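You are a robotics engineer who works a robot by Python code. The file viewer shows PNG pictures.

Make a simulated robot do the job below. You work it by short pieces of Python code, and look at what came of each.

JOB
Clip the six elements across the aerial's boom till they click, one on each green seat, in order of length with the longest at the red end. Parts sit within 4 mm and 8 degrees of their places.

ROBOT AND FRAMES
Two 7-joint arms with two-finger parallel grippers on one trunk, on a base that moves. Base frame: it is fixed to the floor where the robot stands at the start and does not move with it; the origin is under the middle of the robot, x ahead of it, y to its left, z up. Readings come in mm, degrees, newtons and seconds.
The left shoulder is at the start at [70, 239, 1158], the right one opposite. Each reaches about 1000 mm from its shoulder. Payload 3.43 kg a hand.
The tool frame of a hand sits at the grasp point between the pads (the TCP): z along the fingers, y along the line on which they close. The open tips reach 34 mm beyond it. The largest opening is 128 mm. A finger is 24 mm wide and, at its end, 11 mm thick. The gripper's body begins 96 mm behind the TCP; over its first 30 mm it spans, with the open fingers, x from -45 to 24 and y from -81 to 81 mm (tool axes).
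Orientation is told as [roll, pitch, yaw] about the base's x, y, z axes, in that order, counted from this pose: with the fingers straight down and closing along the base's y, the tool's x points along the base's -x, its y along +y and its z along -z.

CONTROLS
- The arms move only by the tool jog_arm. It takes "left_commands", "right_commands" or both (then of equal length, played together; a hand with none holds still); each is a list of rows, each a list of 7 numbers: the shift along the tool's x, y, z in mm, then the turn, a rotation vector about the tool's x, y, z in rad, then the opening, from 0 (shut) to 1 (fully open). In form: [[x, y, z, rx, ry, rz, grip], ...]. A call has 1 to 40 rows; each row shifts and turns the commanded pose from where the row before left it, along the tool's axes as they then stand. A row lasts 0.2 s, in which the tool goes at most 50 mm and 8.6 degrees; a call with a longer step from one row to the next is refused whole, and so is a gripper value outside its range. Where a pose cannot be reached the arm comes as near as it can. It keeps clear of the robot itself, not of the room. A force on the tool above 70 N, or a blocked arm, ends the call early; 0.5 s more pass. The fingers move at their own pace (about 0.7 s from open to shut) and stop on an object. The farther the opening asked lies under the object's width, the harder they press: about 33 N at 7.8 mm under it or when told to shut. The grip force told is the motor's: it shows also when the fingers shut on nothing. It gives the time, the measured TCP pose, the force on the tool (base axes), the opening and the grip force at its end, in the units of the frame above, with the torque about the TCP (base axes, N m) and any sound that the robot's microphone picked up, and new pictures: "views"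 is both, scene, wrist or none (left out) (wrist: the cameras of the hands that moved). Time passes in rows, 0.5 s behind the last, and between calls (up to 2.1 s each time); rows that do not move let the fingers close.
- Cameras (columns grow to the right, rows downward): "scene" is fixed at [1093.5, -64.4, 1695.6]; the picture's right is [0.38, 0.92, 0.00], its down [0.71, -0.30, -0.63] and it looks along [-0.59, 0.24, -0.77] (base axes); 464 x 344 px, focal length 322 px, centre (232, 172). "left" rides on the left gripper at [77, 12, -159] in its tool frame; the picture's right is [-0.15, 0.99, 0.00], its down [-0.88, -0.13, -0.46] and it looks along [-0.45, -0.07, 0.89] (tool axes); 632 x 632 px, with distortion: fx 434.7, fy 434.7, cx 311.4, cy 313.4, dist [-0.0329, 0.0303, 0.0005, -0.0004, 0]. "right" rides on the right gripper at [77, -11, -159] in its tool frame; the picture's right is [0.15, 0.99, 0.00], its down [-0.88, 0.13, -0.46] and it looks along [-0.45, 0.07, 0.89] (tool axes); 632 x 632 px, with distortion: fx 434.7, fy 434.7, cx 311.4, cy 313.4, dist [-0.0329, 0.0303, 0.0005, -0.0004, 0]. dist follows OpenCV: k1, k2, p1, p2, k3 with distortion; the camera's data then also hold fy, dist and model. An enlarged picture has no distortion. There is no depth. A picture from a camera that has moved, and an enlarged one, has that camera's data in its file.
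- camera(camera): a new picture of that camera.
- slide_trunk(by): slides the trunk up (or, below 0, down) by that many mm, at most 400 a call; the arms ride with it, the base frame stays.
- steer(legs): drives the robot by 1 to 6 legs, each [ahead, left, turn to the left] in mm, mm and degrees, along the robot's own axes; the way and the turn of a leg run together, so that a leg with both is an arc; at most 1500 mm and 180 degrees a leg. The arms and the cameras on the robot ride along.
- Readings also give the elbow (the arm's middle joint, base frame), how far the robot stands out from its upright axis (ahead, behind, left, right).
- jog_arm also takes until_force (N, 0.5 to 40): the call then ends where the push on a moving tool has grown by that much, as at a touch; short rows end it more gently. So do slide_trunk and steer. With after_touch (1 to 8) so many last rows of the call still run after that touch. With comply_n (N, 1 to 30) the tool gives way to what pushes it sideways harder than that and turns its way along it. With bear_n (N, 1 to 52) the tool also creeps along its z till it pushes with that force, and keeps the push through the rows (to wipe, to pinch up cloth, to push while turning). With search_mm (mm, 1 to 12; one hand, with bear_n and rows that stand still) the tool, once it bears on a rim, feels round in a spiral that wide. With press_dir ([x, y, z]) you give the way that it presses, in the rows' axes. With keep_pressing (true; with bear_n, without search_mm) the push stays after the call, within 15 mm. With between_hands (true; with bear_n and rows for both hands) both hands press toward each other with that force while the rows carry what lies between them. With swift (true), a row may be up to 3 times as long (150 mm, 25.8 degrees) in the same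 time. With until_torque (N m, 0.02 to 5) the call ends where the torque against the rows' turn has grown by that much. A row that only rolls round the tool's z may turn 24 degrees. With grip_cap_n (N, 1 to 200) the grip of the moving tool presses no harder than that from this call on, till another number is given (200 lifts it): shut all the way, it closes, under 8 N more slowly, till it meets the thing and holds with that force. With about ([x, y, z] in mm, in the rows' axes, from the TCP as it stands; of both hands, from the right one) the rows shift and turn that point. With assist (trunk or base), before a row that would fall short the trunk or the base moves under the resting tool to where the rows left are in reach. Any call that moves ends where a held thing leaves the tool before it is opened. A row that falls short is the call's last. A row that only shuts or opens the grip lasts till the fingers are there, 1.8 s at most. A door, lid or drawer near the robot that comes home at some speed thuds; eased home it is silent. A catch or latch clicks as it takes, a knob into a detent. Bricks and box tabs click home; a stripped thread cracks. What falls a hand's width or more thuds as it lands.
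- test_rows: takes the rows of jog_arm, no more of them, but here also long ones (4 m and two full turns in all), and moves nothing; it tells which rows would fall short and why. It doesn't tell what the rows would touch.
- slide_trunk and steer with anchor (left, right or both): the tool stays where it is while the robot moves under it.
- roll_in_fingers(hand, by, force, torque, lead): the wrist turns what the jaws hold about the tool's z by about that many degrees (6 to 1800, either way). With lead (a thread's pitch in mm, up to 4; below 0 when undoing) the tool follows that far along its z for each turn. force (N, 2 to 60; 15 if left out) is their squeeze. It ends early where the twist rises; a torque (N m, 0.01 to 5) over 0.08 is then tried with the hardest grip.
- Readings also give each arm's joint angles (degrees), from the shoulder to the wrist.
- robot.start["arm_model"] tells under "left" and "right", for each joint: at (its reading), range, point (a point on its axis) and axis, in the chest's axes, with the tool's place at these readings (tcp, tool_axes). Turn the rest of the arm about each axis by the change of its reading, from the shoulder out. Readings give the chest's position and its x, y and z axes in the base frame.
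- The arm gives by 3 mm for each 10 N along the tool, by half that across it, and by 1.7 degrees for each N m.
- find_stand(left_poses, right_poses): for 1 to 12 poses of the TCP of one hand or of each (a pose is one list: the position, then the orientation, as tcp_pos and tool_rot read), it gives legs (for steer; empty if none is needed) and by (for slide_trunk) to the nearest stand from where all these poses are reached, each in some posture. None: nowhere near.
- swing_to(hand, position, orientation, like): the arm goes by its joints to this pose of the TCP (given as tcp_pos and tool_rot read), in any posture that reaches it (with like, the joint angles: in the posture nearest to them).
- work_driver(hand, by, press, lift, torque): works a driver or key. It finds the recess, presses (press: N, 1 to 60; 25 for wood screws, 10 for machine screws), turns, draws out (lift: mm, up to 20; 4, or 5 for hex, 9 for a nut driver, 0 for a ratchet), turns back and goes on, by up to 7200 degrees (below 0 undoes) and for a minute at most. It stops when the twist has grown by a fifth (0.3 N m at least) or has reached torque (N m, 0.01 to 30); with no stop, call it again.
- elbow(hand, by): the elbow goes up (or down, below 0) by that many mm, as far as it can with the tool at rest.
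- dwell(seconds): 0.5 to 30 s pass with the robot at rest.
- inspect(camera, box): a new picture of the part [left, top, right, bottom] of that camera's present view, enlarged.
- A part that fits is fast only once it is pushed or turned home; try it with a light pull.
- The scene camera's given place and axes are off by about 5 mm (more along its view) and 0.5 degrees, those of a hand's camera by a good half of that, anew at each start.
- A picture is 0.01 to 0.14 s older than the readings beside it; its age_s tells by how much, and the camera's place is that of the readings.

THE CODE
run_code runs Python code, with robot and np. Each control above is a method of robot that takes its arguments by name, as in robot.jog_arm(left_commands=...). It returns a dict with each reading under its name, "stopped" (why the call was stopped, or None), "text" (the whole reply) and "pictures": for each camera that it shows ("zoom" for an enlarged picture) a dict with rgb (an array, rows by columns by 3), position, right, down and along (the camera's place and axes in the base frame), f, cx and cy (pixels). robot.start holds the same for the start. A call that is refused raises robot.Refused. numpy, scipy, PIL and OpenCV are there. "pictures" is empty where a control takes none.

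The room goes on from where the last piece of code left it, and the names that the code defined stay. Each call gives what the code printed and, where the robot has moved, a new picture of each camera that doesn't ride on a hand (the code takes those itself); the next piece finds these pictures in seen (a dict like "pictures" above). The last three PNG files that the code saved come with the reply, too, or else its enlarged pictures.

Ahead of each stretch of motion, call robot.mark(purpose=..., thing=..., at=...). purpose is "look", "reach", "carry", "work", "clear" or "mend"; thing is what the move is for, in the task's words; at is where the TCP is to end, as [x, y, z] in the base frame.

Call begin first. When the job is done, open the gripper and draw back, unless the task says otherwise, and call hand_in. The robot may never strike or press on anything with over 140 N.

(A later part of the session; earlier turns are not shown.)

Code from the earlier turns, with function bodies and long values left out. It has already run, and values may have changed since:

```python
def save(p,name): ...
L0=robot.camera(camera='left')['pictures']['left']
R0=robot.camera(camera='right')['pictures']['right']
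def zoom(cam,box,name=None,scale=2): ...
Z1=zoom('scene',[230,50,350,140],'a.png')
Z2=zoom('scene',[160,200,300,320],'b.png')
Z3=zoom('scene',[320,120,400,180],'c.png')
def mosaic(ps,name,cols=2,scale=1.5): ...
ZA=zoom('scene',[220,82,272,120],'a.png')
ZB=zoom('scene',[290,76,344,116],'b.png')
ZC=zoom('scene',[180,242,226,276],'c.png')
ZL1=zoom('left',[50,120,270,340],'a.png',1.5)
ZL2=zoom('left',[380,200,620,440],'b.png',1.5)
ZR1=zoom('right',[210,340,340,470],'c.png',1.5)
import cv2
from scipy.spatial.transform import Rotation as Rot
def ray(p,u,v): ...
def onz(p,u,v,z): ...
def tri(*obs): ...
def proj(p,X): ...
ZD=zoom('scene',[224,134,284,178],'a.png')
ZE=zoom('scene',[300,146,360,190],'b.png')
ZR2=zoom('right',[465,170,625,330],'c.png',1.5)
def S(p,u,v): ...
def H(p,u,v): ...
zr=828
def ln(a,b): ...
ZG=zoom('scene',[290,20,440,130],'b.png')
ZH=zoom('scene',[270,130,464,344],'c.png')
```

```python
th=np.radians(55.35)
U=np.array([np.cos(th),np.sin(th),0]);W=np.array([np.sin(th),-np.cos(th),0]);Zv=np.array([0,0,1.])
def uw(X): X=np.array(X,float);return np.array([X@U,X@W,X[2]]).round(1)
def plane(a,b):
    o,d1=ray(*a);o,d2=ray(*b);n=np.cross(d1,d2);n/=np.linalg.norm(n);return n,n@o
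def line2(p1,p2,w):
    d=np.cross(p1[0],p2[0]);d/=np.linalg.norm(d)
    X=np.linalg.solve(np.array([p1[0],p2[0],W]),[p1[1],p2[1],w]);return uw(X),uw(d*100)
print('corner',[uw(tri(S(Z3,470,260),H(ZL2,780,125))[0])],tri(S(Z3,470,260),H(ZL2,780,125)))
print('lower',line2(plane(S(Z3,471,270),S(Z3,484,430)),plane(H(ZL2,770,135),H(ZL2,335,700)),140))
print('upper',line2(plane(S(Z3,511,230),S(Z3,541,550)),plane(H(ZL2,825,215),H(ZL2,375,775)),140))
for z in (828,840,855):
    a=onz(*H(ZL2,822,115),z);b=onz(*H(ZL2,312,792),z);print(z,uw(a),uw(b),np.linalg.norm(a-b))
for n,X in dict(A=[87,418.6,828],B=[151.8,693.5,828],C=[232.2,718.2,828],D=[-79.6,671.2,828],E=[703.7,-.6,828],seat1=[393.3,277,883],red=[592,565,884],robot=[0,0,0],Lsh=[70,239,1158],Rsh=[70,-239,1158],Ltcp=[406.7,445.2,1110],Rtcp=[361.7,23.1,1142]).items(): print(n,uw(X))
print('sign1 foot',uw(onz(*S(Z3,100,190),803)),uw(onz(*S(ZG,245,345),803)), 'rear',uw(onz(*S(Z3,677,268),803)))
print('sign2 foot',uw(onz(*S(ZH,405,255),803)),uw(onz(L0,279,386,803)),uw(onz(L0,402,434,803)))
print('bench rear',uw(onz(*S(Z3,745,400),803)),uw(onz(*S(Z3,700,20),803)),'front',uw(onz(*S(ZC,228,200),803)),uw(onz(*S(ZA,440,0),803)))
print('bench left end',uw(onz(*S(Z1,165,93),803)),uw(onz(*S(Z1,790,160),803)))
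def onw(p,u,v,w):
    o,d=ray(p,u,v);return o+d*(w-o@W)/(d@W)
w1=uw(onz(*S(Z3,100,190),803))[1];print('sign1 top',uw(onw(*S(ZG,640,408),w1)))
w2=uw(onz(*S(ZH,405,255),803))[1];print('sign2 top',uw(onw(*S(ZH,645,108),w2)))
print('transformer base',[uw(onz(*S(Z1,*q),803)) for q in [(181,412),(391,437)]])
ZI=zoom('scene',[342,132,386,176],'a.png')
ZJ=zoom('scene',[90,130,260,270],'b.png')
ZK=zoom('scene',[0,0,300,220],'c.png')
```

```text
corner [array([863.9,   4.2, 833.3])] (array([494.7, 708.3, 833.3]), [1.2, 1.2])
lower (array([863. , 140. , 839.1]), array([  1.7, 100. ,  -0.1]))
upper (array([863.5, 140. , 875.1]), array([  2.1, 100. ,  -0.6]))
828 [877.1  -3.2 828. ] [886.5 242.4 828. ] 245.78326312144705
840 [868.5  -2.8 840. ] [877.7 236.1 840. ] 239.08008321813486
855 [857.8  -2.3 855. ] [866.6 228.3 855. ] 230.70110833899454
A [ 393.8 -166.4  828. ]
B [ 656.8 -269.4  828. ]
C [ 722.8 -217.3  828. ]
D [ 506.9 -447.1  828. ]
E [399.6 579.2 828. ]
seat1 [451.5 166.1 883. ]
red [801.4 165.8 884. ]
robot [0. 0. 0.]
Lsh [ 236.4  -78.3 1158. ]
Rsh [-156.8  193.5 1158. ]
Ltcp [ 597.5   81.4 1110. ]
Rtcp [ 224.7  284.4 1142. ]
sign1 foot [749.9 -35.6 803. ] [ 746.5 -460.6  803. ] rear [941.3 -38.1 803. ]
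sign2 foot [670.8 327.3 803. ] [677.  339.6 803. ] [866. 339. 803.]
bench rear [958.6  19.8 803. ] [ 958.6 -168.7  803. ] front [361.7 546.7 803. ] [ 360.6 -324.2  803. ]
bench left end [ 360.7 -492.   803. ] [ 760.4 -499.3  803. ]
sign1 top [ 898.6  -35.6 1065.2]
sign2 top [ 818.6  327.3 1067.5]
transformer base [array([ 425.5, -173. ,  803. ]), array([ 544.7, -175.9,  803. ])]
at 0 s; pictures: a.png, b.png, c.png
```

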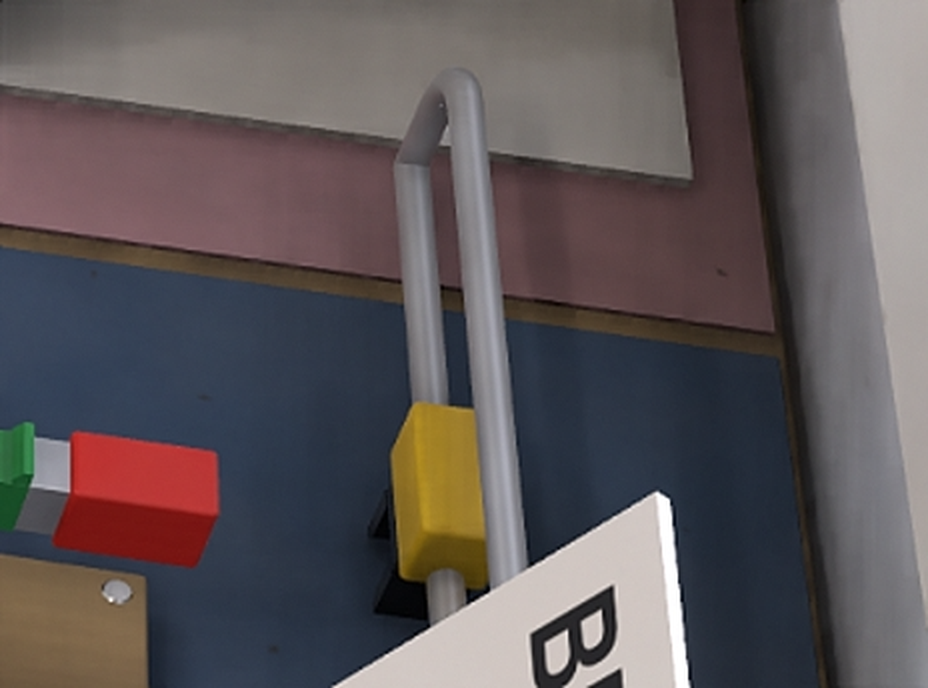

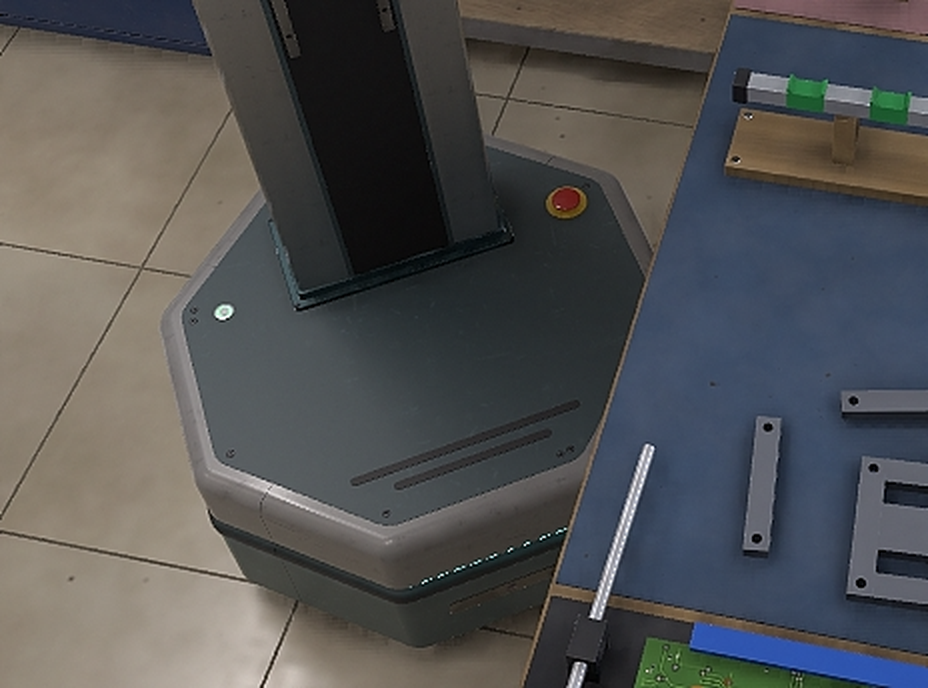

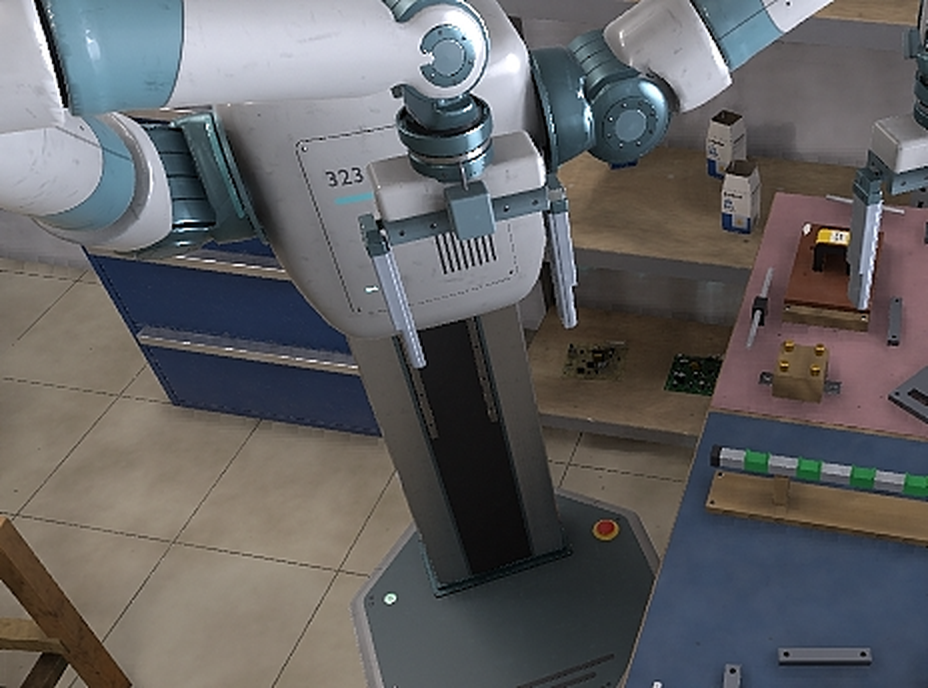

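```python
R0T=np.diag([-1.,1,-1])
def Rm(rpy): return Rot.from_euler('xyz',rpy,degrees=True).as_matrix()@R0T
def rpy_of(R): return Rot.from_matrix(R@R0T).as_euler('xyz',degrees=True)
def B(u,w,z): return u*U+w*W+z*Zv
st=robot.camera(camera='left')
print(st['text'])
P0=np.array(robot.start['left_tcp_pos']);Rr=Rm(robot.start['left_tool_rot'])
for ob,y in [(H(ZL1,517,710),-64.1),(H(ZL1,577,892),-64.1),(H(ZL2,261,184),64.1),(H(ZL2,263,358),64.1)]:
    o,d=ray(*ob);o=Rr.T@(o-P0);d=Rr.T@d
    print(o,o+d*(y-o[1])/d[1],o+d*(34-o[2])/d[2])
def rows_from(P,R,poses):
    rows=[]
    for p,r,g in poses:
        rows.append([*(R.T@(p-P)),*Rot.from_matrix(R.T@r).as_rotvec(),g]);P,R=p,r
    return [[float(x) for x in r] for r in rows]
Y0=-34.65
Rb=Rm([0,0,Y0])
seq=[(520,350,1020),(400,579,930),(400,579,858),(400,579,1000),(600,200,1000),(752,166,1000),(752,166,920),(752,166,1000),(863,115,1000),(863,115,865),(863,115,1000),(692,166,1000),(692,166,930),(692,166,1020),(657,-269,950),(657,-269,858),(657,-269,980),(632,166,980),(632,166,920),(632,166,980),(394,-166,950),(394,-166,858)]
t=robot.test_rows(left_commands=rows_from(P0,Rr,[(B(*s),Rb,.3) for s in seq]));print(t['text'])
```

```text
taken
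[  76.41   10.73 -158.23] [  9.65 -64.1   22.42] [  5.37 -68.9   34.  ]
[  76.41   10.73 -158.23] [-12.7  -64.1   22.74] [-18.24 -68.76  34.  ]
[  76.41   10.73 -158.23] [ 4.04 64.1  37.29] [ 5.26 63.2  34.  ]
[  76.41   10.73 -158.23] [-18.88  64.1   37.05] [-17.39  63.27  34.  ]
left hand would fall short: row 2, 3, 4, 5, 17, 21, 22 (row 2: joint 1, 2 at its end (1 is at the shoulder); short by 213.0 mm and 0.0 degrees; the last pose is in reach with the trunk moved by 200.0 mm; with assist the robot looks for a place from which the rows are in reach)
at 0 s; pictures: scene
```

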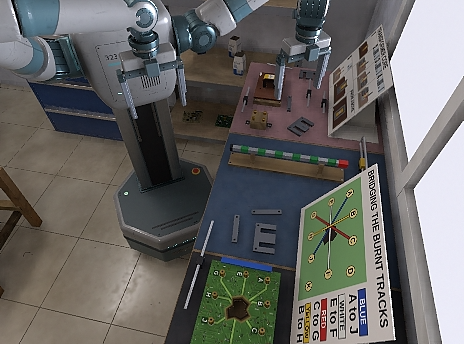

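```python
t=robot.test_rows(left_commands=rows_from(P0,Rr,[(B(*s),Rb,.3) for s in seq[:3]]));print(t['text']);print(t.keys())
PR=np.array(robot.start['right_tcp_pos']);RR=Rm(robot.start['right_tool_rot'])
t=robot.test_rows(right_commands=rows_from(PR,RR,[(B(*s),Rb,.3) for s in seq[1:4]]));print(t['text'])
def pose(u,w,z,yaw=Y0): return [*map(float,B(u,w,z)),0,0,float(yaw)]
E_=pose(400,579,858);S6=pose(752,166,920);F_=pose(863,115,865);S5=pose(692,166,930)
B_=pose(657,-269,858);A_=pose(394,-166,858);C_=pose(723,-217,858);D_=pose(507,-447,858,47);S4=pose(632,166,920);S1=pose(452,166,920)
print(robot.find_stand(left_poses=[E_,S6,F_,S5,B_,A_,C_,D_,S4,S1])['text'])
print(robot.find_stand(left_poses=[F_,S5,B_,A_,C_,D_,S4,S1],right_poses=[E_,S6])['text'])
print(robot.find_stand(left_poses=[B_,A_,C_,D_,S4,S1],right_poses=[E_,S6,F_,S5])['text'])
print('cabinet foot',uw(onz(*S(ZK,172,404),0)),uw(onz(*S(ZK,380,436),0)))
print('shelf foot',uw(onz(*S(ZK,540,425),0)),uw(onz(*S(ZK,700,447),0)),uw(onz(*S(ZK,700,447),80)))
SC=robot.start['pictures']['scene']
print('stool',uw(onz(SC,38,226,0)),uw(onz(R0,222,337,0)),uw(onz(SC,0,292,0)))
ZK=zoom('scene',[150,0,400,130],'c.png')
```

```text
left hand would fall short: row 2, 3 (row 2: joint 1, 2 at its end (1 is at the shoulder); short by 213.0 mm and 0.0 degrees; another posture of the arm reaches the last pose; with assist the robot looks for a place from which the rows are in reach)
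dict_keys(['stopped', 'text', 'left hand would fall short', 'pictures'])
every row is in reach
legs: [[150.0, 0.0, 0.0]]
by: -300.0
legs: [[225.0, 225.0, 0.0], [0.0, 0.0, 30.0]]
by: 300.0
legs: [[150.0, 225.0, 0.0], [0.0, 0.0, 60.0]]
by: 300.0
cabinet foot [-1122.1  -543.9     0. ] [-574.4 -547.2    0. ]
shelf foot [-211.7 -662.6    0. ] [ 182.8 -671.    -0. ] [ 201.  -595.2   80. ]
stool [-770.4  227.6    0. ] [462.9 993.2   0. ] [-736.4  620.8   -0. ]
at 0 s; pictures: scene, c.png
```

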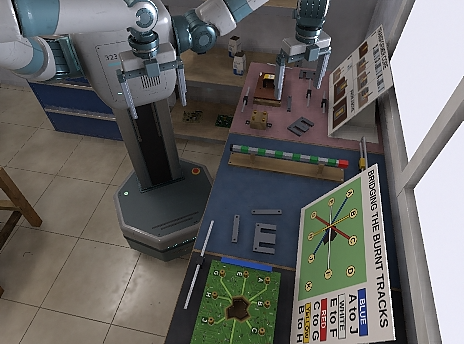

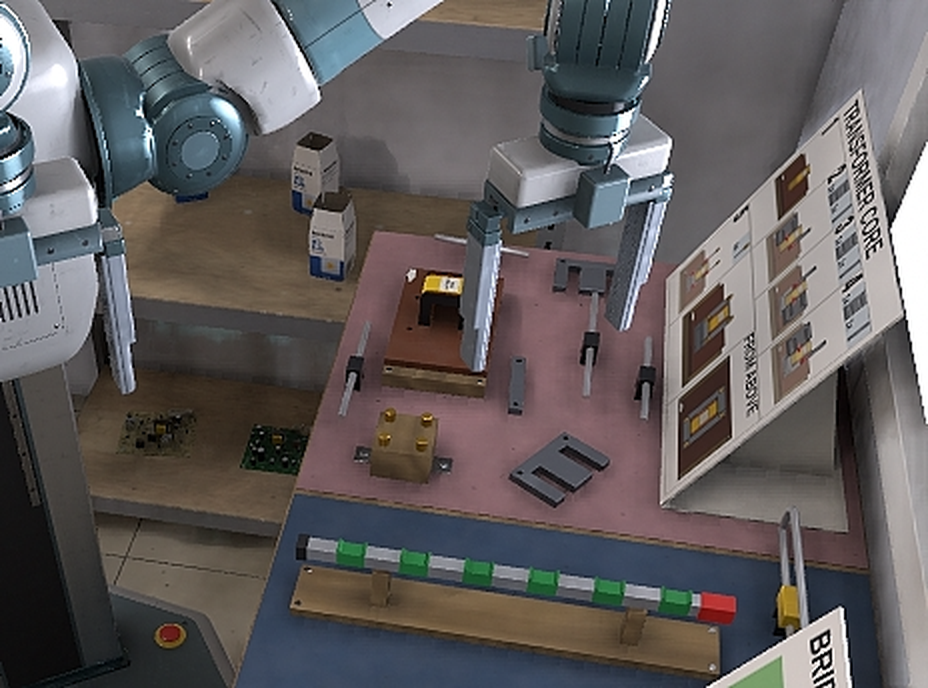

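```python
from scipy.optimize import least_squares
AM=robot.start['arm_model']
def fk(side,q,base=(0,0,0,0)):
    m=AM[side];R=np.eye(3);t=np.zeros(3);pts=[]
    for i in range(7):
        p=np.array(m['point'][i]);a=np.array(m['axis'][i]);a=a/np.linalg.norm(a)
        pts.append(R@p+t)
        r=cv2.Rodrigues(a*np.radians(q[i]-m['at'][i]))[0]
        t=t+R@(p-r@p);R=R@r
    Rc=Rot.from_euler('z',base[2],degrees=True).as_matrix()@np.array(robot.start['chest axes']).T
    c=np.array(robot.start['chest position'])+[base[0],base[1],base[3]]
    return Rc@(R@m['tcp']+t)+c,Rc@R@np.array(m['tool_axes']).T,np.array(pts)@Rc.T+c
def ik(side,P,R,q0,base=(0,0,0,0),wq=.03):
    rg=np.array(AM[side]['range']);q0=np.clip(q0,rg[:,0]+2.1,rg[:,1]-2.1)
    def f(q):
        p,r,_=fk(side,q,base);return np.r_[p-P,200*cv2.Rodrigues(r@R.T)[0].ravel(),wq*(q-q0)]
    s=least_squares(f,q0,bounds=(rg[:,0]+2,rg[:,1]-2),max_nfev=60);return s.x,np.linalg.norm(s.fun[:6])
print(fk('left',AM['left']['at'])[0])
rng=np.random.default_rng(0)
for n,s,yaw in [('E',(400,579,858),Y0),('S6',(752,166,920),Y0),('D',(507,-447,858),47),('A',(394,-166,858),Y0)]:
    print(n);sol=[]
    for k in range(25):
        rg=np.array(AM['left']['range']);q,e=ik('left',B(*s),Rm([0,0,yaw]),rng.uniform(rg[:,0],rg[:,1]),wq=.005)
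        if e<2: sol.append((q,uw(fk('left',q)[2][3])))
    for q,e in sorted(sol,key=lambda a:a[1][2]): print('  ',q.round(0),e)
```

```text
[ 404.58  442.53 1111.83]
E
   [  64.    0.  -49.   66.   47. -111.   12.] [444.6 259.5 992.6]
   [  65.    1.  -50.   66.   48. -111.   13.] [447.6 259.1 995.5]
   [  68.    3.  -58.   66.   56. -106.   16.] [ 465.6  256.6 1016. ]
   [  71.    5.  -64.   66. -118.  103. -162.] [ 477.6  255.2 1033.9]
   [  73.    6.  -68.   66.   67. -100.   20.] [ 484.3  254.9 1047. ]
   [ 76.   7. -73.  66.  71. -97.  21.] [ 490.4  254.8 1061.1]
   [ 76.   7. -74.  66.  71. -97.  21.] [ 490.9  254.8 1062.5]
   [  88.    8.  -97.   66.  -89.   83. -157.] [ 501.9  259.2 1136.8]
   [  90.    8. -101.   66.  -86.   80. -157.] [ 500.6  260.8 1149.7]
   [  91.    7. -103.   66.  -84.   79. -157.] [ 499.6  261.7 1156.1]
S6
   [  50.   61.  -31.   95. -108.  113.  166.] [ 644.7 -130.6 1033.8]
   [  50.   61.  -31.   95. -108.  113.  166.] [ 644.7 -130.7 1034.1]
   [  81.  -10.   78.   95.  -81. -101. -118.] [ 444.6  292.4 1094.4]
   [ 78.  70. -74.  95. -94.  95. 169.] [ 658.  -157.9 1130. ]
   [ 88.  71. -88.  95.  89. -91. -10.] [ 658.7 -159.  1153.3]
   [ 90. -11.  90.  95.  90.  90.  61.] [ 441.3  299.6 1156.2]
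   [ 92.  71. -93.  95.  91. -89. -10.] [ 658.7 -158.9 1162.7]
   [ 92. -11.  93.  95.  88.  87.  61.] [ 441.5  299.3 1171.8]
   [ 100.   70. -104.   95.  -87.   85.  169.] [ 658.2 -158.  1181.4]
   [ 107.   69. -114.   95.   96.  -82.  -11.] [ 657.3 -155.7 1199.1]
   [103.  -9. 107.  95.  78.  74.  63.] [ 448.1  286.1 1243.2]
   [ 128.   62. -145.   95.  -74.   69.  167.] [ 647.9 -135.6 1268.5]
   [-44. 128.  15.  95. -62.  56. 161.] [ 630.1  -97.4 1329.8]
   [117.  -1. 128.  95.  59.  55.  71.] [ 474.2  231.7 1337.4]
   [-42. 134.   6.  95. -52.  49. 155.] [ 616.1  -67.6 1359.5]
   [121.   3. 134.  95.  52.  49.  76.] [ 486.   206.9 1360.9]
   [125.   6. 139.  95.  44.  45.  81.] [ 497.3  183.2 1377.9]
   [-42. 139.  -1.  95. -43.  45. 149.] [ 603.1  -39.9 1379.3]
   [-42. 145.  -7.  95. -32.  40. 141.] [ 588.    -7.9 1395.3]
D
   [ -61.   21.   93.  117.   71. -113.    0.] [ 191.8 -463.   972.6]
   [  44.   52.  116.  117.  -71. -112. -125.] [ 618.9 -150.8  975.6]
   [ -62.   21.   92.  117.   71. -112.    1.] [ 189.8 -465.5  978.5]
   [ -62.   21.   92.  117.   71. -112.    1.] [ 189.6 -465.7  979. ]
   [ -62.   21.   92.  117.   71. -112.    1.] [ 189.6 -465.7  979. ]
   [ -63.   21.   92.  117.   72. -111.    1.] [ 188.8 -466.7  981.3]
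   [  47.   53.  115.  117.  -72. -110. -125.] [ 624.2 -148.8  986.3]
   [  65.   57.  110.  117.  -79.  -97. -129.] [ 650.2 -142.6 1060.8]
   [ 93.  61.  99. 117.  94.  79.  49.] [ 659.8 -152.8 1160.9]
   [110.  62.  91. 117.  90.  69.  48.] [ 652.9 -167.5 1216.4]
   [-64. 118. -91. 117.  89.  65.  48.] [ 648.5 -173.9 1234.6]
   [130.  61.  82. 117.  85.  57.  49.] [ 634.6 -190.9 1274.4]
   [140.  60.  78. 117.  82.  51.  49.] [ 620.2 -206.5 1303.1]
   [ 157.   58.   71.  117. -104.  -40. -128.] [ 587.7 -238.  1347.2]
   [167.  56.  68. 117.  70.  33.  56.] [ 561.9 -260.9 1371. ]
   [ -12.  124. -113.  117.   70.   32.   56.] [ 560.5 -262.2 1372.1]
   [  46.  144. -116.  117.  112.  -31.   -2.] [ 321.  -438.4 1376.3]
   [  -2.  127. -115.  117.   60.   25.   63.] [ 529.2 -288.6 1392. ]
   [  38.  141. -117.  117.  -56.   23.  169.] [ 359.5 -413.7 1396.5]
   [  38.  141. -117.  117.  -56.   23.  169.] [ 360.2 -413.2 1396.8]
A
at 0 s; pictures: none, as the robot has not moved
```

```python
q0=np.array(AM['left']['at'])
qE,e=ik('left',B(400,579,980),Rm([0,0,-35.9]),np.array([100,8,-101,66,94,-80,23.]));print(qE,e)
for s in np.linspace(0,1,11):
    p,r,pts=fk('left',q0+(qE-q0)*s);print(round(s,1),uw(p),rpy_of(r).round(0),'elb',uw(pts[3]),'wr',uw(pts[5]))
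def sim(q,wps,base=(0,0,0,0)):
    p,r,_=fk('left',q,base);y=rpy_of(r)[2]
    for wp in wps:
        P=B(*wp[:3]);y1=wp[3] if len(wp)>3 else Y0;n=int(np.linalg.norm(P-p)/40)+1;em=0
        for k in range(1,n+1):
            q,e=ik('left',p+(P-p)*k/n,Rm([0,0,y+(y1-y)*k/n]),q,base,wq=.1);em=max(e,em)
        p,y=P,y1;print(wp,q.round(0),round(em,1),uw(fk('left',q,base)[2][3]))
    return q
q=sim(qE,seq[2:20])
q=sim(q,[(394,-166,950),(394,-166,858),(394,-166,980),(572,166,980),(572,166,920),(572,166,1000),(723,-217,950),(723,-217,858),(700,-217,980),(512,166,1000),(507,-447,980,47),(507,-447,858,47),(507,-447,980,47),(452,166,980),(452,166,920)],(0,0,0,200))
```

```text
[ 99.72   7.72 -98.75  65.77 101.83 -87.27  21.13] 0.0037617408432602897
0.0 [ 594.1   81.2 1111.8] [ 0. -0.  0.] elb [ 574.5 -256.6 1354.5] wr [ 593.7   81.  1347.8]
0.1 [ 633.5   66.6 1080. ] [-11.  -2.   8.] elb [ 586.5 -296.4 1278.8] wr [ 660.9   31.9 1311.8]
0.2 [ 656.7   75.4 1032.2] [-21.  -1.  12.] elb [ 600.7 -302.9 1197.5] wr [ 712.7   11.5 1252.4]
0.3 [661.6 113.2 980.1] [-30.   1.  12.] elb [ 616.5 -275.9 1122.3] wr [ 746.    30.3 1184.3]
0.4 [647.1 177.2 935.6] [-37.   3.   9.] elb [ 631.4 -219.2 1063.5] wr [ 757.7   88.6 1124.2]
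0.5 [614.1 257.6 906.8] [-41.   5.   2.] elb [ 641.8 -140.2 1028.9] wr [ 745.3  176.8 1085.5]
0.6 [566.7 341.5 896. ] [-41.   4.  -6.] elb [ 643.5  -48.3 1022.9] wr [ 708.1  279.6 1074.4]
0.7 [512.5 418.4 900.1] [-37.   3. -15.] elb [ 632.3   45.9 1045.1] wr [ 648.5  380.8 1089.3]
0.8 [461.4 482.7 915.3] [-28.   2. -23.] elb [ 605.1  132.7 1091.5] wr [ 572.1  467.8 1123.2]
0.9 [422.4 535.  940.5] [-16.   1. -30.] elb [ 560.4  204.3 1154.7] wr [ 486.8  534.2 1167.5]
1.0 [400. 579. 980.] [  0.  -0. -36.] elb [ 498.6  255.7 1225.4] wr [ 400.   579.1 1216. ]
(400, 579, 858) [  91.    7. -103.   66.   96.  -79.   23.] 0.0 [ 499.3  261.9 1156.6]
(400, 579, 1000) [101.   8. -98.  65. 103. -89.  22.] 0.0 [ 496.6  254.9 1236.3]
(600, 200, 1000) [ 108.   66. -101.  117.   99.  -92.   16.] 0.1 [ 658.9 -132.4 1216.7]
(752, 166, 1000) [ 108.   69. -102.   94.   96.  -95.  -11.] 0.0 [ 656.4 -156.9 1205.9]
(752, 166, 920) [ 101.   70. -104.   95.   93.  -85.  -11.] 0.0 [ 658.2 -157.8 1182.1]
(752, 166, 1000) [ 108.   69. -102.   94.   96.  -95.  -11.] 0.0 [ 656.4 -156.9 1205.9]
(863, 115, 1000) [ 107.   69. -102.   72.   95.  -95.  -32.] 0.0 [ 657.5 -151.6 1204. ]
(863, 115, 865) [  94.   69. -106.   72.   95.  -79.  -32.] 0.0 [ 660.5 -148.8 1161.8]
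(863, 115, 1000) [ 107.   69. -102.   72.   95.  -95.  -32.] 0.0 [ 657.5 -151.6 1204. ]
(692, 166, 1000) [ 108.   71. -101.  105.   97.  -94.   -1.] 0.1 [ 654.  -168.6 1205.5]
(692, 166, 930) [ 102.   72. -104.  106.   93.  -86.   -1.] 0.0 [ 655.6 -169.6 1185.2]
(692, 166, 1020) [ 110.   71. -100.  104.   99.  -97.   -1.] 0.0 [ 653.6 -167.  1211.7]
(657, -269, 950) [ 111.  128.  -90.  117.   86. -110.  -46.] 0.0 [ 405.1 -464.3 1073.4]
(657, -269, 858) [ 113.  131. -105.  116.   78.  -99.  -49.] 0.0 [ 386.  -465.7 1048. ]
(657, -269, 980) [ 109.  126.  -85.  116.   88. -113.  -45.] 0.0 [ 413.  -463.1 1085.3]
(632, 166, 980) [104.  72. -98. 116.  96. -93.   9.] 0.0 [ 654.7 -170.7 1194.1]
(632, 166, 920) [  99.   72. -101.  117.   91.  -86.   10.] 0.0 [ 655.9 -170.7 1176.4]
(632, 166, 980) [104.  72. -98. 116.  96. -93.   9.] 0.0 [ 654.7 -170.7 1194.1]
(394, -166, 950) [  84.  124. -137.  142.   59.  -54.  -12.] 56.9 [ 411.3 -470.7 1358.8]
(394, -166, 858) [  59.   90. -145.  142.    5.  -52.   53.] 38.9 [ 591.3 -318.4 1324.3]
(394, -166, 980) [  39.  115. -109.  142.   57.  -29.   -1.] 64.8 [ 507.3 -392.6 1469.7]
(572, 166, 980) [ 63.  68. -82. 121.  73. -81.  19.] 62.9 [ 651.4 -156.9 1277.6]
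(572, 166, 920) [ 58.  66. -84. 117.  68. -75.  19.] 0.0 [ 647.4 -148.8 1253.5]
(572, 166, 1000) [ 65.  69. -81. 123.  75. -83.  19.] 0.0 [ 652.4 -158.8 1285. ]
(723, -217, 950) [ 55. 108. -98. 103.  92. -48. -41.] 0.1 [ 533.2 -384.6 1410.1]
(723, -217, 858) [  52.   98. -107.   95.   92.  -35.  -40.] 0.0 [ 572.8 -345.6 1368.3]
(700, -217, 980) [ 54. 112. -94. 109.  91. -50. -39.] 0.0 [ 513.3 -398.6 1431.5]
(512, 166, 1000) [ 64.  66. -81. 131.  72. -85.  30.] 0.1 [ 653.4 -139.  1272.6]
(507, -447, 980, 47) [  57.  138. -125.  114.   97.  -29.   10.] 13.5 [ 339.1 -467.1 1508.9]
(507, -447, 858, 47) [  71.  127. -144.  104.   85.  -20.   21.] 0.1 [ 392.1 -475.2 1410.8]
(507, -447, 980, 47) [  58.  139. -124.  114.   97.  -30.   10.] 0.1 [ 333.2 -470.  1505.2]
(452, 166, 980) [  75.   60. -101.  136.   67.  -79.   45.] 32.3 [ 660.8  -89.5 1290. ]
(452, 166, 920) [  69.   58. -104.  131.   60.  -75.   44.] 0.0 [ 655.1  -83.5 1260.2]
at 0 s; pictures: none, as the robot has not moved
```

```python
q=q0.copy();Pq,Rq,_=fk('left',q)
for z in range(1340,1100,-15):
    qq=q.copy()
    def f(x):
        p,r,pts=fk('left',x);return np.r_[p-Pq,200*cv2.Rodrigues(r@Rq.T)[0].ravel(),pts[3][2]-z,.01*(x-qq)]
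    q=least_squares(f,q).x;print(z,q.round(0),fk('left',q)[2][3])
    if z==1175:qs=q.copy()
bs=(103,-168.5,12,0)
q=sim(qs,seq[1:20],bs)
q=sim(q,[(480,0,960),(394,-166,930),(394,-166,858),(394,-166,930),(500,0,980),(572,166,980),(572,166,920),(572,166,1000),(723,-217,950),(723,-217,858),(700,-217,980),(512,166,1000),(507,-447,980,47),(507,-447,858,47),(507,-447,980,47),(520,-100,980),(452,166,980),(452,166,920)],bs)
```

```text
1340 [ -6. 114.  21. 122. 118. -89.  38.] [ 119.76  625.21 1340.  ]
1325 [ -8. 112.  25. 122. 117. -91.  39.] [ 124.59  631.29 1325.  ]
1310 [-11. 110.  30. 122. 116. -94.  40.] [ 129.9   636.59 1310.  ]
1295 [-15. 108.  36. 122. 115. -97.  42.] [ 135.68  641.11 1295.  ]
1280 [-21. 106.  43. 122. 114. -99.  43.] [ 141.93  644.86 1280.  ]
1265 [ -27.  104.   51.  122.  113. -102.   44.] [ 148.64  647.85 1265.  ]
1250 [ -36.  103.   61.  122.  113. -105.   45.] [ 155.83  650.06 1250.  ]
1235 [ -46.  102.   73.  122.  112. -107.   46.] [ 163.5   651.47 1235.  ]
1220 [ -58.  102.   87.  122.  112. -110.   48.] [ 171.67  652.08 1220.  ]
1205 [ -70.  102.  101.  122.  111. -113.   49.] [ 180.35  651.84 1205.  ]
1190 [ -81.  103.  114.  122.  110. -116.   50.] [ 189.57  650.72 1190.  ]
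1175 [ -91.  104.  126.  122.  110. -119.   51.] [ 199.36  648.66 1175.  ]
1160 [ -99.  106.  135.  122.  110. -122.   53.] [ 209.77  645.59 1160.  ]
1145 [-105.  108.  144.  122.  109. -125.   54.] [ 220.84  641.42 1145.  ]
1130 [-110.  110.  150.  122.  109. -128.   55.] [ 232.66  636.03 1130.  ]
1115 [-113.  113.  156.  122.  109. -132.   57.] [ 245.32  629.25 1115.  ]
(400, 579, 930) [-64. 145.  58. 113. 102. -47.  24.] 108.1 [ 533.5  125.  1303. ]
(400, 579, 858) [-64. 145.  49. 115.  96. -37.  26.] 132.4 [ 535.3  123.3 1298.7]
(400, 579, 1000) [-64. 145.  67. 110. 106. -57.  22.] 119.2 [ 531.6  125.9 1307.7]
(600, 200, 1000) [-55. 110.  58. 111. 101. -88.  -9.] 67.6 [ 514.4 -127.  1243.2]
(752, 166, 1000) [-61. 115.  58.  80. 103. -87. -36.] 0.1 [ 530.2  -89.1 1244.3]
(752, 166, 920) [-64. 116.  50.  81. 104. -76. -36.] 0.0 [ 535.3  -82.7 1230.2]
(752, 166, 1000) [-57. 116.  51.  80. 105. -85. -36.] 0.0 [ 528.1  -86.4 1257.5]
(863, 115, 1000) [-64. 127.  43.  44. 119. -84. -64.] 0.4 [ 548.3   -8.4 1256.3]
(863, 115, 865) [-64. 137.   0.  55. 158. -54. -75.] 15.1 [ 550.9   43.6 1265.1]
(863, 115, 1000) [-57. 139.  -1.  44. 160. -73. -77.] 5.1 [ 538.4   51.4 1305.8]
(692, 166, 1000) [-32. 145. -10.  94. 149. -49. -54.] 0.2 [ 461.4   19.6 1435.1]
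(692, 166, 930) [-39. 144.  -9.  95. 148. -41. -53.] 0.0 [ 488.3   34.2 1401.5]
(692, 166, 1020) [-30. 145.  -9.  93. 149. -52. -54.] 0.0 [ 454.5   13.4 1442.1]
(657, -269, 950) [ 10. 123. -64.  84. 139. -53. -93.] 0.0 [ 374.5 -232.5 1368.1]
(657, -269, 858) [  8. 115. -66.  83. 137. -45. -91.] 0.0 [ 403.2 -240.6 1315.6]
(657, -269, 980) [ 11. 126. -63.  83. 140. -56. -94.] 0.0 [ 365.4 -229.1 1382.4]
(632, 166, 980) [-28. 145. -10. 107. 142. -42. -44.] 0.1 [ 447.     5.5 1449.1]
(632, 166, 920) [-35. 144. -10. 108. 140. -34. -43.] 0.0 [ 474.1   25.9 1420.1]
(632, 166, 980) [-28. 145. -10. 107. 142. -42. -44.] 0.0 [ 447.     5.6 1449.1]
(480, 0, 960) [ -5. 145. -43. 137. 122. -25. -42.] 0.1 [ 353.8 -100.9 1493. ]
(394, -166, 930) [ 14. 144. -82. 139. 111. -20. -62.] 0.1 [ 269.1 -196.7 1478.7]
(394, -166, 858) [ 15. 133. -86. 138.  78. -18. -31.] 0.9 [ 316.7 -235.9 1415.9]
(394, -166, 930) [ 23. 143. -82. 139. 104. -28. -56.] 0.4 [ 238.6 -233.2 1458.6]
(500, 0, 980) [  5. 139. -40. 133. 118. -39. -37.] 0.0 [ 340.3 -162.3 1466. ]
(572, 166, 980) [-23. 141.  -7. 118. 129. -42. -29.] 0.0 [ 434.9  -33.1 1452.5]
(572, 166, 920) [-31. 142.  -8. 119. 124. -33. -25.] 0.0 [ 463.9   -3.3 1428. ]
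(572, 166, 1000) [-20. 142.  -7. 118. 130. -45. -30.] 0.0 [ 425.3  -40.9 1459.6]
(723, -217, 950) [  6. 115. -46.  75. 128. -63. -83.] 0.1 [ 412.4 -230.1 1319. ]
(723, -217, 858) [  3. 108. -47.  74. 124. -56. -81.] 0.0 [ 432.3 -235.1 1265.7]
(700, -217, 980) [ 10. 120. -50.  80. 130. -63. -83.] 0.0 [ 390.1 -231.7 1350.2]
(512, 166, 1000) [-16. 145.  -8. 128. 128. -40. -22.] 0.1 [ 400.7  -36.8 1482.7]
(507, -447, 980, 47) [ 33. 133. -95.  81. 144. -56. -37.] 0.1 [ 256.7 -290.7 1381.1]
(507, -447, 858, 47) [  39.  124. -106.   81.  143.  -44.  -36.] 0.0 [ 291.  -312.  1316.3]
(507, -447, 980, 47) [ 33. 133. -95.  81. 144. -56. -37.] 0.0 [ 257.2 -290.3 1381.4]
(520, -100, 980) [ 20. 135. -56. 125. 117. -48. -53.] 0.0 [ 296.1 -234.8 1430.5]
(452, 166, 980) [-17. 145.  -6. 139. 116. -35.  -6.] 0.1 [ 400.9  -35.3 1482.9]
(452, 166, 920) [-27. 145.  -7. 140. 100. -27.   8.] 0.2 [ 443.2    4.3 1452.9]
at 0 s; pictures: none, as the robot has not moved
```

```python
for bs in [(103,-168.5,12,0),(52,-159,0,0)]:
  for zz in (960,1000):
    for like in ([100,20,-101,80,94,-80,23.],[115,20,-120,80,100,-80,23.],[130,15,-140,80,110,-70,23.]):
        qE,e=ik('left',B(400,579,zz),Rm([0,0,-35.9]),np.array(like),bs)
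        tr=[fk('left',q0+(qE-q0)*s,bs) for s in np.linspace(0,1,21)]
        ps=np.array([t[0] for t in tr]);d=ps[-1]-ps[0];d/=np.linalg.norm(d)
        print(bs,zz,qE.round(0),round(e,1),'minz',ps[:,2].min().round(),'dev',np.linalg.norm(np.cross(ps-ps[0],d),axis=1).max().round(),'tilt',max(np.degrees(np.arccos(-t[1][2,2].clip(-1,1))) for t in tr).round(),'elb',min(t[2][3][2] for t in tr).round(),'umax',max(t[2][5]@U for t in tr).round())
```

```text
(103, -168.5, 12, 0) 960 [ 100.   19. -100.   91.  100.  -84.   23.] 0.0 minz 921.0 dev 142.0 tilt 36.0 elb 1044.0 umax 634.0
(103, -168.5, 12, 0) 960 [ 108.   17. -112.   91.  108.  -74.   20.] 0.0 minz 929.0 dev 130.0 tilt 41.0 elb 1053.0 umax 630.0
(103, -168.5, 12, 0) 960 [ 117.   12. -127.   91.  120.  -63.   15.] 0.0 minz 936.0 dev 116.0 tilt 48.0 elb 1057.0 umax 626.0
(103, -168.5, 12, 0) 1000 [103.  19. -98.  90. 103. -87.  22.] 0.0 minz 944.0 dev 139.0 tilt 37.0 elb 1052.0 umax 637.0
(103, -168.5, 12, 0) 1000 [ 111.   17. -110.   90.  111.  -77.   19.] 0.0 minz 951.0 dev 128.0 tilt 42.0 elb 1059.0 umax 634.0
(103, -168.5, 12, 0) 1000 [ 120.   12. -125.   90.  123.  -66.   13.] 0.0 minz 959.0 dev 115.0 tilt 48.0 elb 1064.0 umax 629.0
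(52, -159, 0, 0) 960 [ 101.   30. -101.   91.   99.  -84.   23.] 0.0 minz 916.0 dev 136.0 tilt 32.0 elb 1068.0 umax 617.0
(52, -159, 0, 0) 960 [ 110.   28. -116.   91.  108.  -74.   20.] 0.0 minz 917.0 dev 126.0 tilt 37.0 elb 1076.0 umax 613.0
(52, -159, 0, 0) 960 [ 119.   22. -132.   91.  120.  -63.   15.] 0.0 minz 915.0 dev 115.0 tilt 44.0 elb 1077.0 umax 609.0
(52, -159, 0, 0) 1000 [ 107.   30. -105.   90.  105.  -84.   21.] 0.0 minz 940.0 dev 131.0 tilt 34.0 elb 1077.0 umax 618.0
(52, -159, 0, 0) 1000 [ 113.   28. -114.   90.  110.  -78.   19.] 0.0 minz 941.0 dev 126.0 tilt 38.0 elb 1081.0 umax 616.0
(52, -159, 0, 0) 1000 [ 122.   23. -131.   90.  122.  -67.   14.] 0.0 minz 941.0 dev 117.0 tilt 44.0 elb 1083.0 umax 611.0
at 0 s; pictures: none, as the robot has not moved
```

```python
def zat(cam,X,half,full=None):
    if full is None: full=robot.camera(camera=cam)['pictures'][cam]
    u,v=proj(full,X)[0];h,w=full['rgb'].shape[:2];hv=half*h/w
    u=np.clip(u,half,w-half);v=np.clip(v,hv,h-hv)
    return robot.inspect(camera=cam,box=[int(u-half),int(v-hv),int(u+half),int(v+hv)])['pictures']['zoom']
V0=[zat('left',B(452+60*k,166,880),50,L0) for k in range(6)]
V0s=[zat('left',X,50,L0) for X in ([347.3,250.5,816.3],[571.4,574.8,820.9])]
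VS=[zat('scene',B(452+60*k,166,880),38,SC) for k in range(6)]
robot.mark(purpose='reach',thing='longest element',at=[703.7,-0.6,858])
r=robot.steer(legs=[[85,-178,12]]);print(r['text'])
L1=robot.camera(camera='left')['pictures']['left'];save(L1,'l.png')
R1=robot.camera(camera='right')['pictures']['right'];save(R1,'r.png')
st1=r
```

```text
clock: 2.3
left_tcp_pos: [409.0, 353.7, 1110.0]
left_tool_rot: [-0.2, 0.1, 12.1]
left_force: [0.5, 0.4, -0.5]
left_wrist_torque: [-0.02, 0.01, -0.01]
left_opening: 128.3
left_finger_force: 0.1
left_joint angles: [-4.0, 116.4, 17.4, 122.1, 118.8, -86.2, 36.2]
left_elbow: [87.1, 465.3, 1356.8]
right_tcp_pos: [450.6, -68.3, 1142.2]
right_tool_rot: [-0.1, 0.1, 11.9]
right_force: [0.2, -0.1, -0.2]
right_wrist_torque: [0.02, -0.03, -0.01]
right_opening: 128.2
right_finger_force: 0.1
right_joint angles: [130.9, 13.9, -93.5, 119.7, -51.5, 77.4, -79.9]
right_elbow: [550.7, -389.1, 1433.2]
trunk travel left (down, up): [-638.0, 302.0]
robot x, y, heading: [104.1, -165.1, 12.0]
stands out: [475.0, 299.0, 709.0, 375.0]
chest position: [105.9, -163.8, 1157.4]
chest axes: [[0.9784, 0.2068, -0.0026], [-0.2068, 0.9784, -0.0023], [0.0021, 0.0028, 1.0]]
at 2 s; pictures: scene, l.png, r.png
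```

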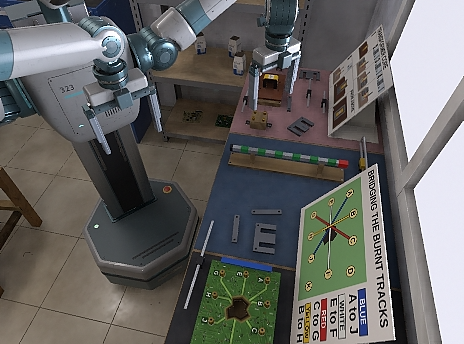

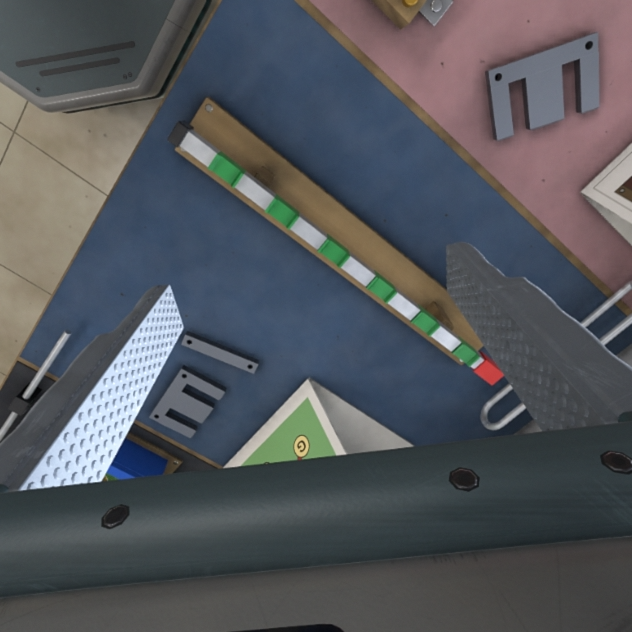

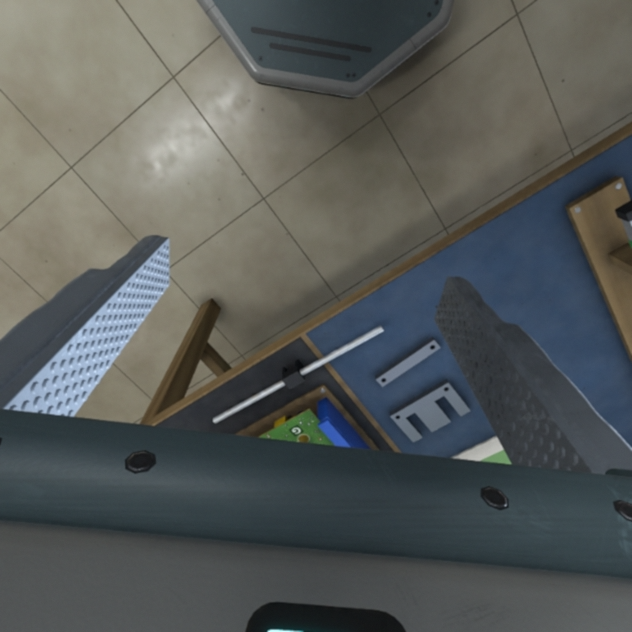

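```python
V1=[zat('left',B(452+60*k,166,880),50,L1) for k in range(6)]
V1s=[zat('left',[347.3,250.5,816.3],50,L1)]
ZDd=zoom('scene',[258,50,302,82],'a.png')
ZE1=zat('right',[703.7,-.6,820],40,R1);save(ZE1,'b.png')
bs=(102.3,-165.6,11.9,0)
qr=st1['right_joint angles'];pr,rr,ptr=fk('right',qr,bs);print(pr,[uw(x) for x in ptr])
def seg(pts): return np.concatenate([np.linspace(a,b,15) for a,b in zip(pts[:-1],pts[1:])])
RA=seg([ptr[3],ptr[4],ptr[5],pr])
qE,e=ik('left',B(400,579,975),Rm([0,0,-35.9]),np.array([108,18,-108,90,106,-80,21.]),bs);print(qE)
for s in np.linspace(0,1,11):
    p,r,pts=fk('left',q0+(qE-q0)*s,bs);LA=seg([pts[2],pts[3],pts[4],pts[5],p])
    print(round(s,1),uw(p),uw(p+r@[0,75,34]),uw(p+r@[0,-75,34]),'cam',uw(p+r@[90,0,-159]),'elb',uw(pts[3]),np.linalg.norm(LA[:,None]-RA[None],axis=2).min().round())
```

```text
[ 449.12  -71.69 1144.05] [array([-139.7,  346.2, 1158. ]), array([-192.1,  401.4, 1157.9]), array([-144.9,  488.7, 1239.7]), array([  -7.7,  674.3, 1433.8]), array([  73.8,  596.8, 1430.1]), array([ 196.6,  410.2, 1380.1]), array([ 196.5,  410.2, 1325.1])]
[ 106.52   17.35 -106.68   90.21  106.02  -78.76   21.16]
0.0 [ 519.7  136.1 1111.8] [ 571.2   81.6 1077.9] [ 468.2  190.6 1077.8] cam [ 453.9   74.1 1270.6] elb [ 430.9 -190.5 1354.5] 423.0
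0.1 [ 541.5  115.8 1078.7] [ 583.9   62.7 1032.3] [ 493.4  179.4 1058.3] cam [ 483.4   36.4 1232.7] elb [ 431.5 -232.  1285.4] 449.0
0.2 [ 553.3  123.5 1035.3] [588.4  76.2 977.8] [ 506.3  190.8 1029. ] cam [ 507.7   25.2 1182.4] elb [ 442.4 -243.9 1210.8] 453.0
0.3 [555.  161.1 992.3] [585.  121.8 926.4] [506.3 227.2 998.5] cam [ 526.3   45.2 1130.5] elb [ 463.  -225.8 1141.6] 448.0
0.4 [545.4 223.2 958.8] [572.9 192.2 887.7] [492.4 284.3 974.5] cam [ 536.9   94.1 1087.8] elb [ 490.3 -180.6 1088. ] 436.0
0.5 [523.5 299.7 939.8] [551.7 276.  866.1] [464.  352.6 960.7] cam [ 536.6  164.2 1061.6] elb [ 519.6 -114.2 1057.5] 401.0
0.6 [490.9 378.2 934.4] [523.3 360.6 860.7] [423.7 421.  955.2] cam [ 523.3  244.1 1054.2] elb [ 544.7  -34.3 1054.4] 363.0
0.7 [452.9 448.7 937.9] [493.3 436.1 867.2] [378.2 479.9 952.9] cam [ 497.8  322.8 1062.4] elb [ 559.4   50.4 1078.9] 328.0
0.8 [418.7 505.5 945.4] [470.  497.5 881.5] [338.6 524.6 948.7] cam [ 464.6  391.9 1081. ] elb [ 558.5  131.9 1127.3] 297.0
0.9 [398.4 547.9 956. ] [462.2 544.8 904. ] [317.6 555.8 942.3] cam [ 430.3  447.4 1105.2] elb [ 538.3  203.4 1193.1] 275.0
1.0 [400. 579. 975.] [475.  580.6 941. ] [325.  577.4 941. ] cam [ 402.  489. 1134.] elb [ 497.5  260.3 1267.8] 253.0
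at 2 s; pictures: a.png, b.png
```

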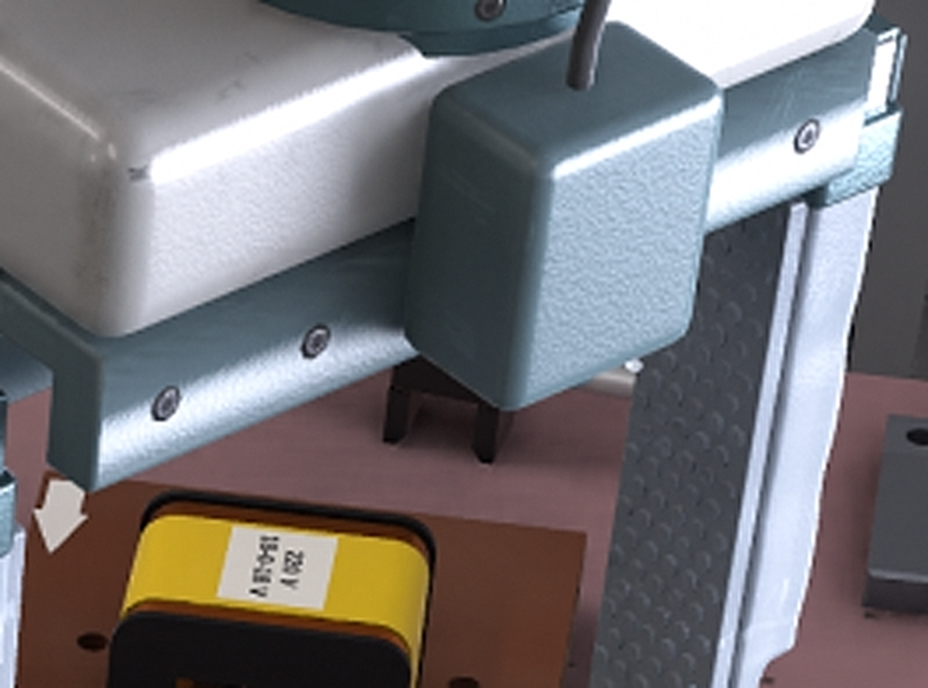

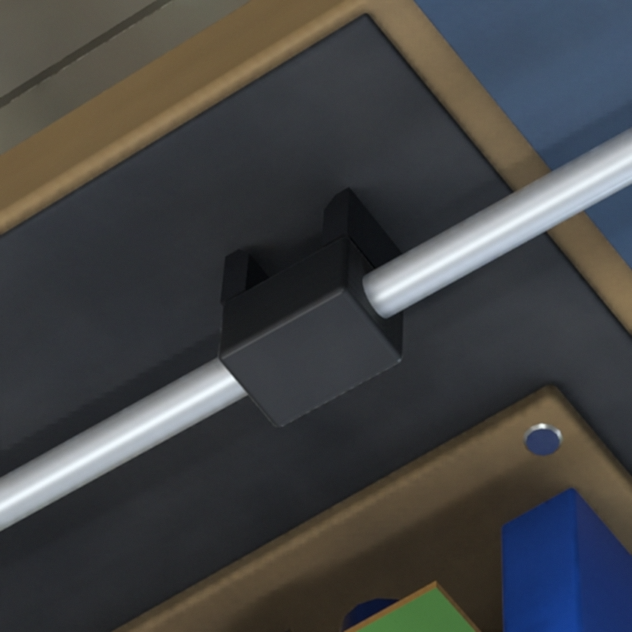

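```python
for zz in (1000,1040,1080):
  for like in ([110,18,-108,90,106,-80,21.],[125,15,-130,80,115,-70,23.],[135,10,-145,80,125,-60,15.]):
    qE,e=ik('left',B(400,579,zz),Rm([0,0,-35.9]),np.array(like),bs)
    c=[];zs=[]
    for s in np.linspace(0,1,41):
        p,r,pts=fk('left',q0+(qE-q0)*s,bs);zs.append(p[2])
        for t in ([12,75,34],[-12,75,34]):
            a=uw(p+r@t);c.append(np.hypot(max(abs(a[1]-166)-9,0),a[2]-884))
    print(zz,qE.round(0),round(min(c)),round(min(zs)))
```

```text
1000 [ 109.   17. -107.   90.  108.  -80.   20.] 17 948
1000 [ 119.   13. -122.   90.  121.  -68.   15.] 23 957
1000 [ 126.    8. -134.   90.  133.  -59.    8.] 29 965
1040 [ 112.   17. -105.   88.  111.  -83.   19.] 27 967
1040 [ 122.   13. -121.   88.  123.  -72.   13.] 32 974
1040 [ 128.    8. -133.   88.  135.  -63.    6.] 37 980
1080 [ 114.   17. -103.   86.  114.  -86.   18.] 37 984
1080 [ 124.   13. -119.   86.  126.  -76.   11.] 42 989
1080 [ 131.    8. -131.   86.  137.  -68.    4.] 44 992
at 2 s; pictures: none, as the robot has not moved
```

```python
qE,e=ik('left',B(400,579,1020),Rm([0,0,-35.9]),np.array([127,8,-133,89,134,-61,7.]),bs);print(qE)
robot.mark(purpose='reach',thing='longest element',at=[703.7,-0.6,858])
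r=robot.swing_to(hand='left',position=[float(x) for x in B(400,579,1020)],orientation=[0,0,-35.9],like=[float(x) for x in qE]);print(r['text'])
cur=st2=r
L2=robot.camera(camera='left')['pictures']['left'];save(L2,'l.png')
E2=zat('left',[703.7,-.6,825],50,L2);save(E2,'a.png')
```

```text
[ 126.77    8.08 -133.11   88.85  133.16  -61.71    7.03]
clock: 9.6
left_tcp_pos: [703.2, 0.5, 1019.8]
left_tool_rot: [0.0, -0.1, -35.9]
left_force: [0.8, 0.0, 0.3]
left_wrist_torque: [0.0, 0.0, 0.0]
left_opening: 128.3
left_finger_force: 0.0
left_joint angles: [124.8, 10.5, -128.5, 89.9, 128.2, -64.2, 10.7]
left_elbow: [463.0, 207.6, 1384.0]
right_tcp_pos: [451.9, -69.5, 1142.2]
right_tool_rot: [-0.1, 0.1, 11.9]
right_force: [-0.2, 0.5, 0.2]
right_wrist_torque: [-0.01, 0.02, 0.01]
right_opening: 128.2
right_finger_force: 0.1
right_joint angles: [131.1, 13.7, -93.5, 119.8, -51.5, 77.3, -79.7]
right_elbow: [550.3, -389.4, 1434.4]
trunk travel left (down, up): [-638.0, 302.0]
robot x, y, heading: [104.1, -165.1, 12.0]
stands out: [691.0, 299.0, 372.0, 377.0]
chest position: [106.4, -165.5, 1157.9]
chest axes: [[0.9784, 0.2068, -0.004], [-0.2068, 0.9784, -0.0001], [0.0039, 0.0009, 1.0]]
at 10 s; pictures: scene, l.png, a.png
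```

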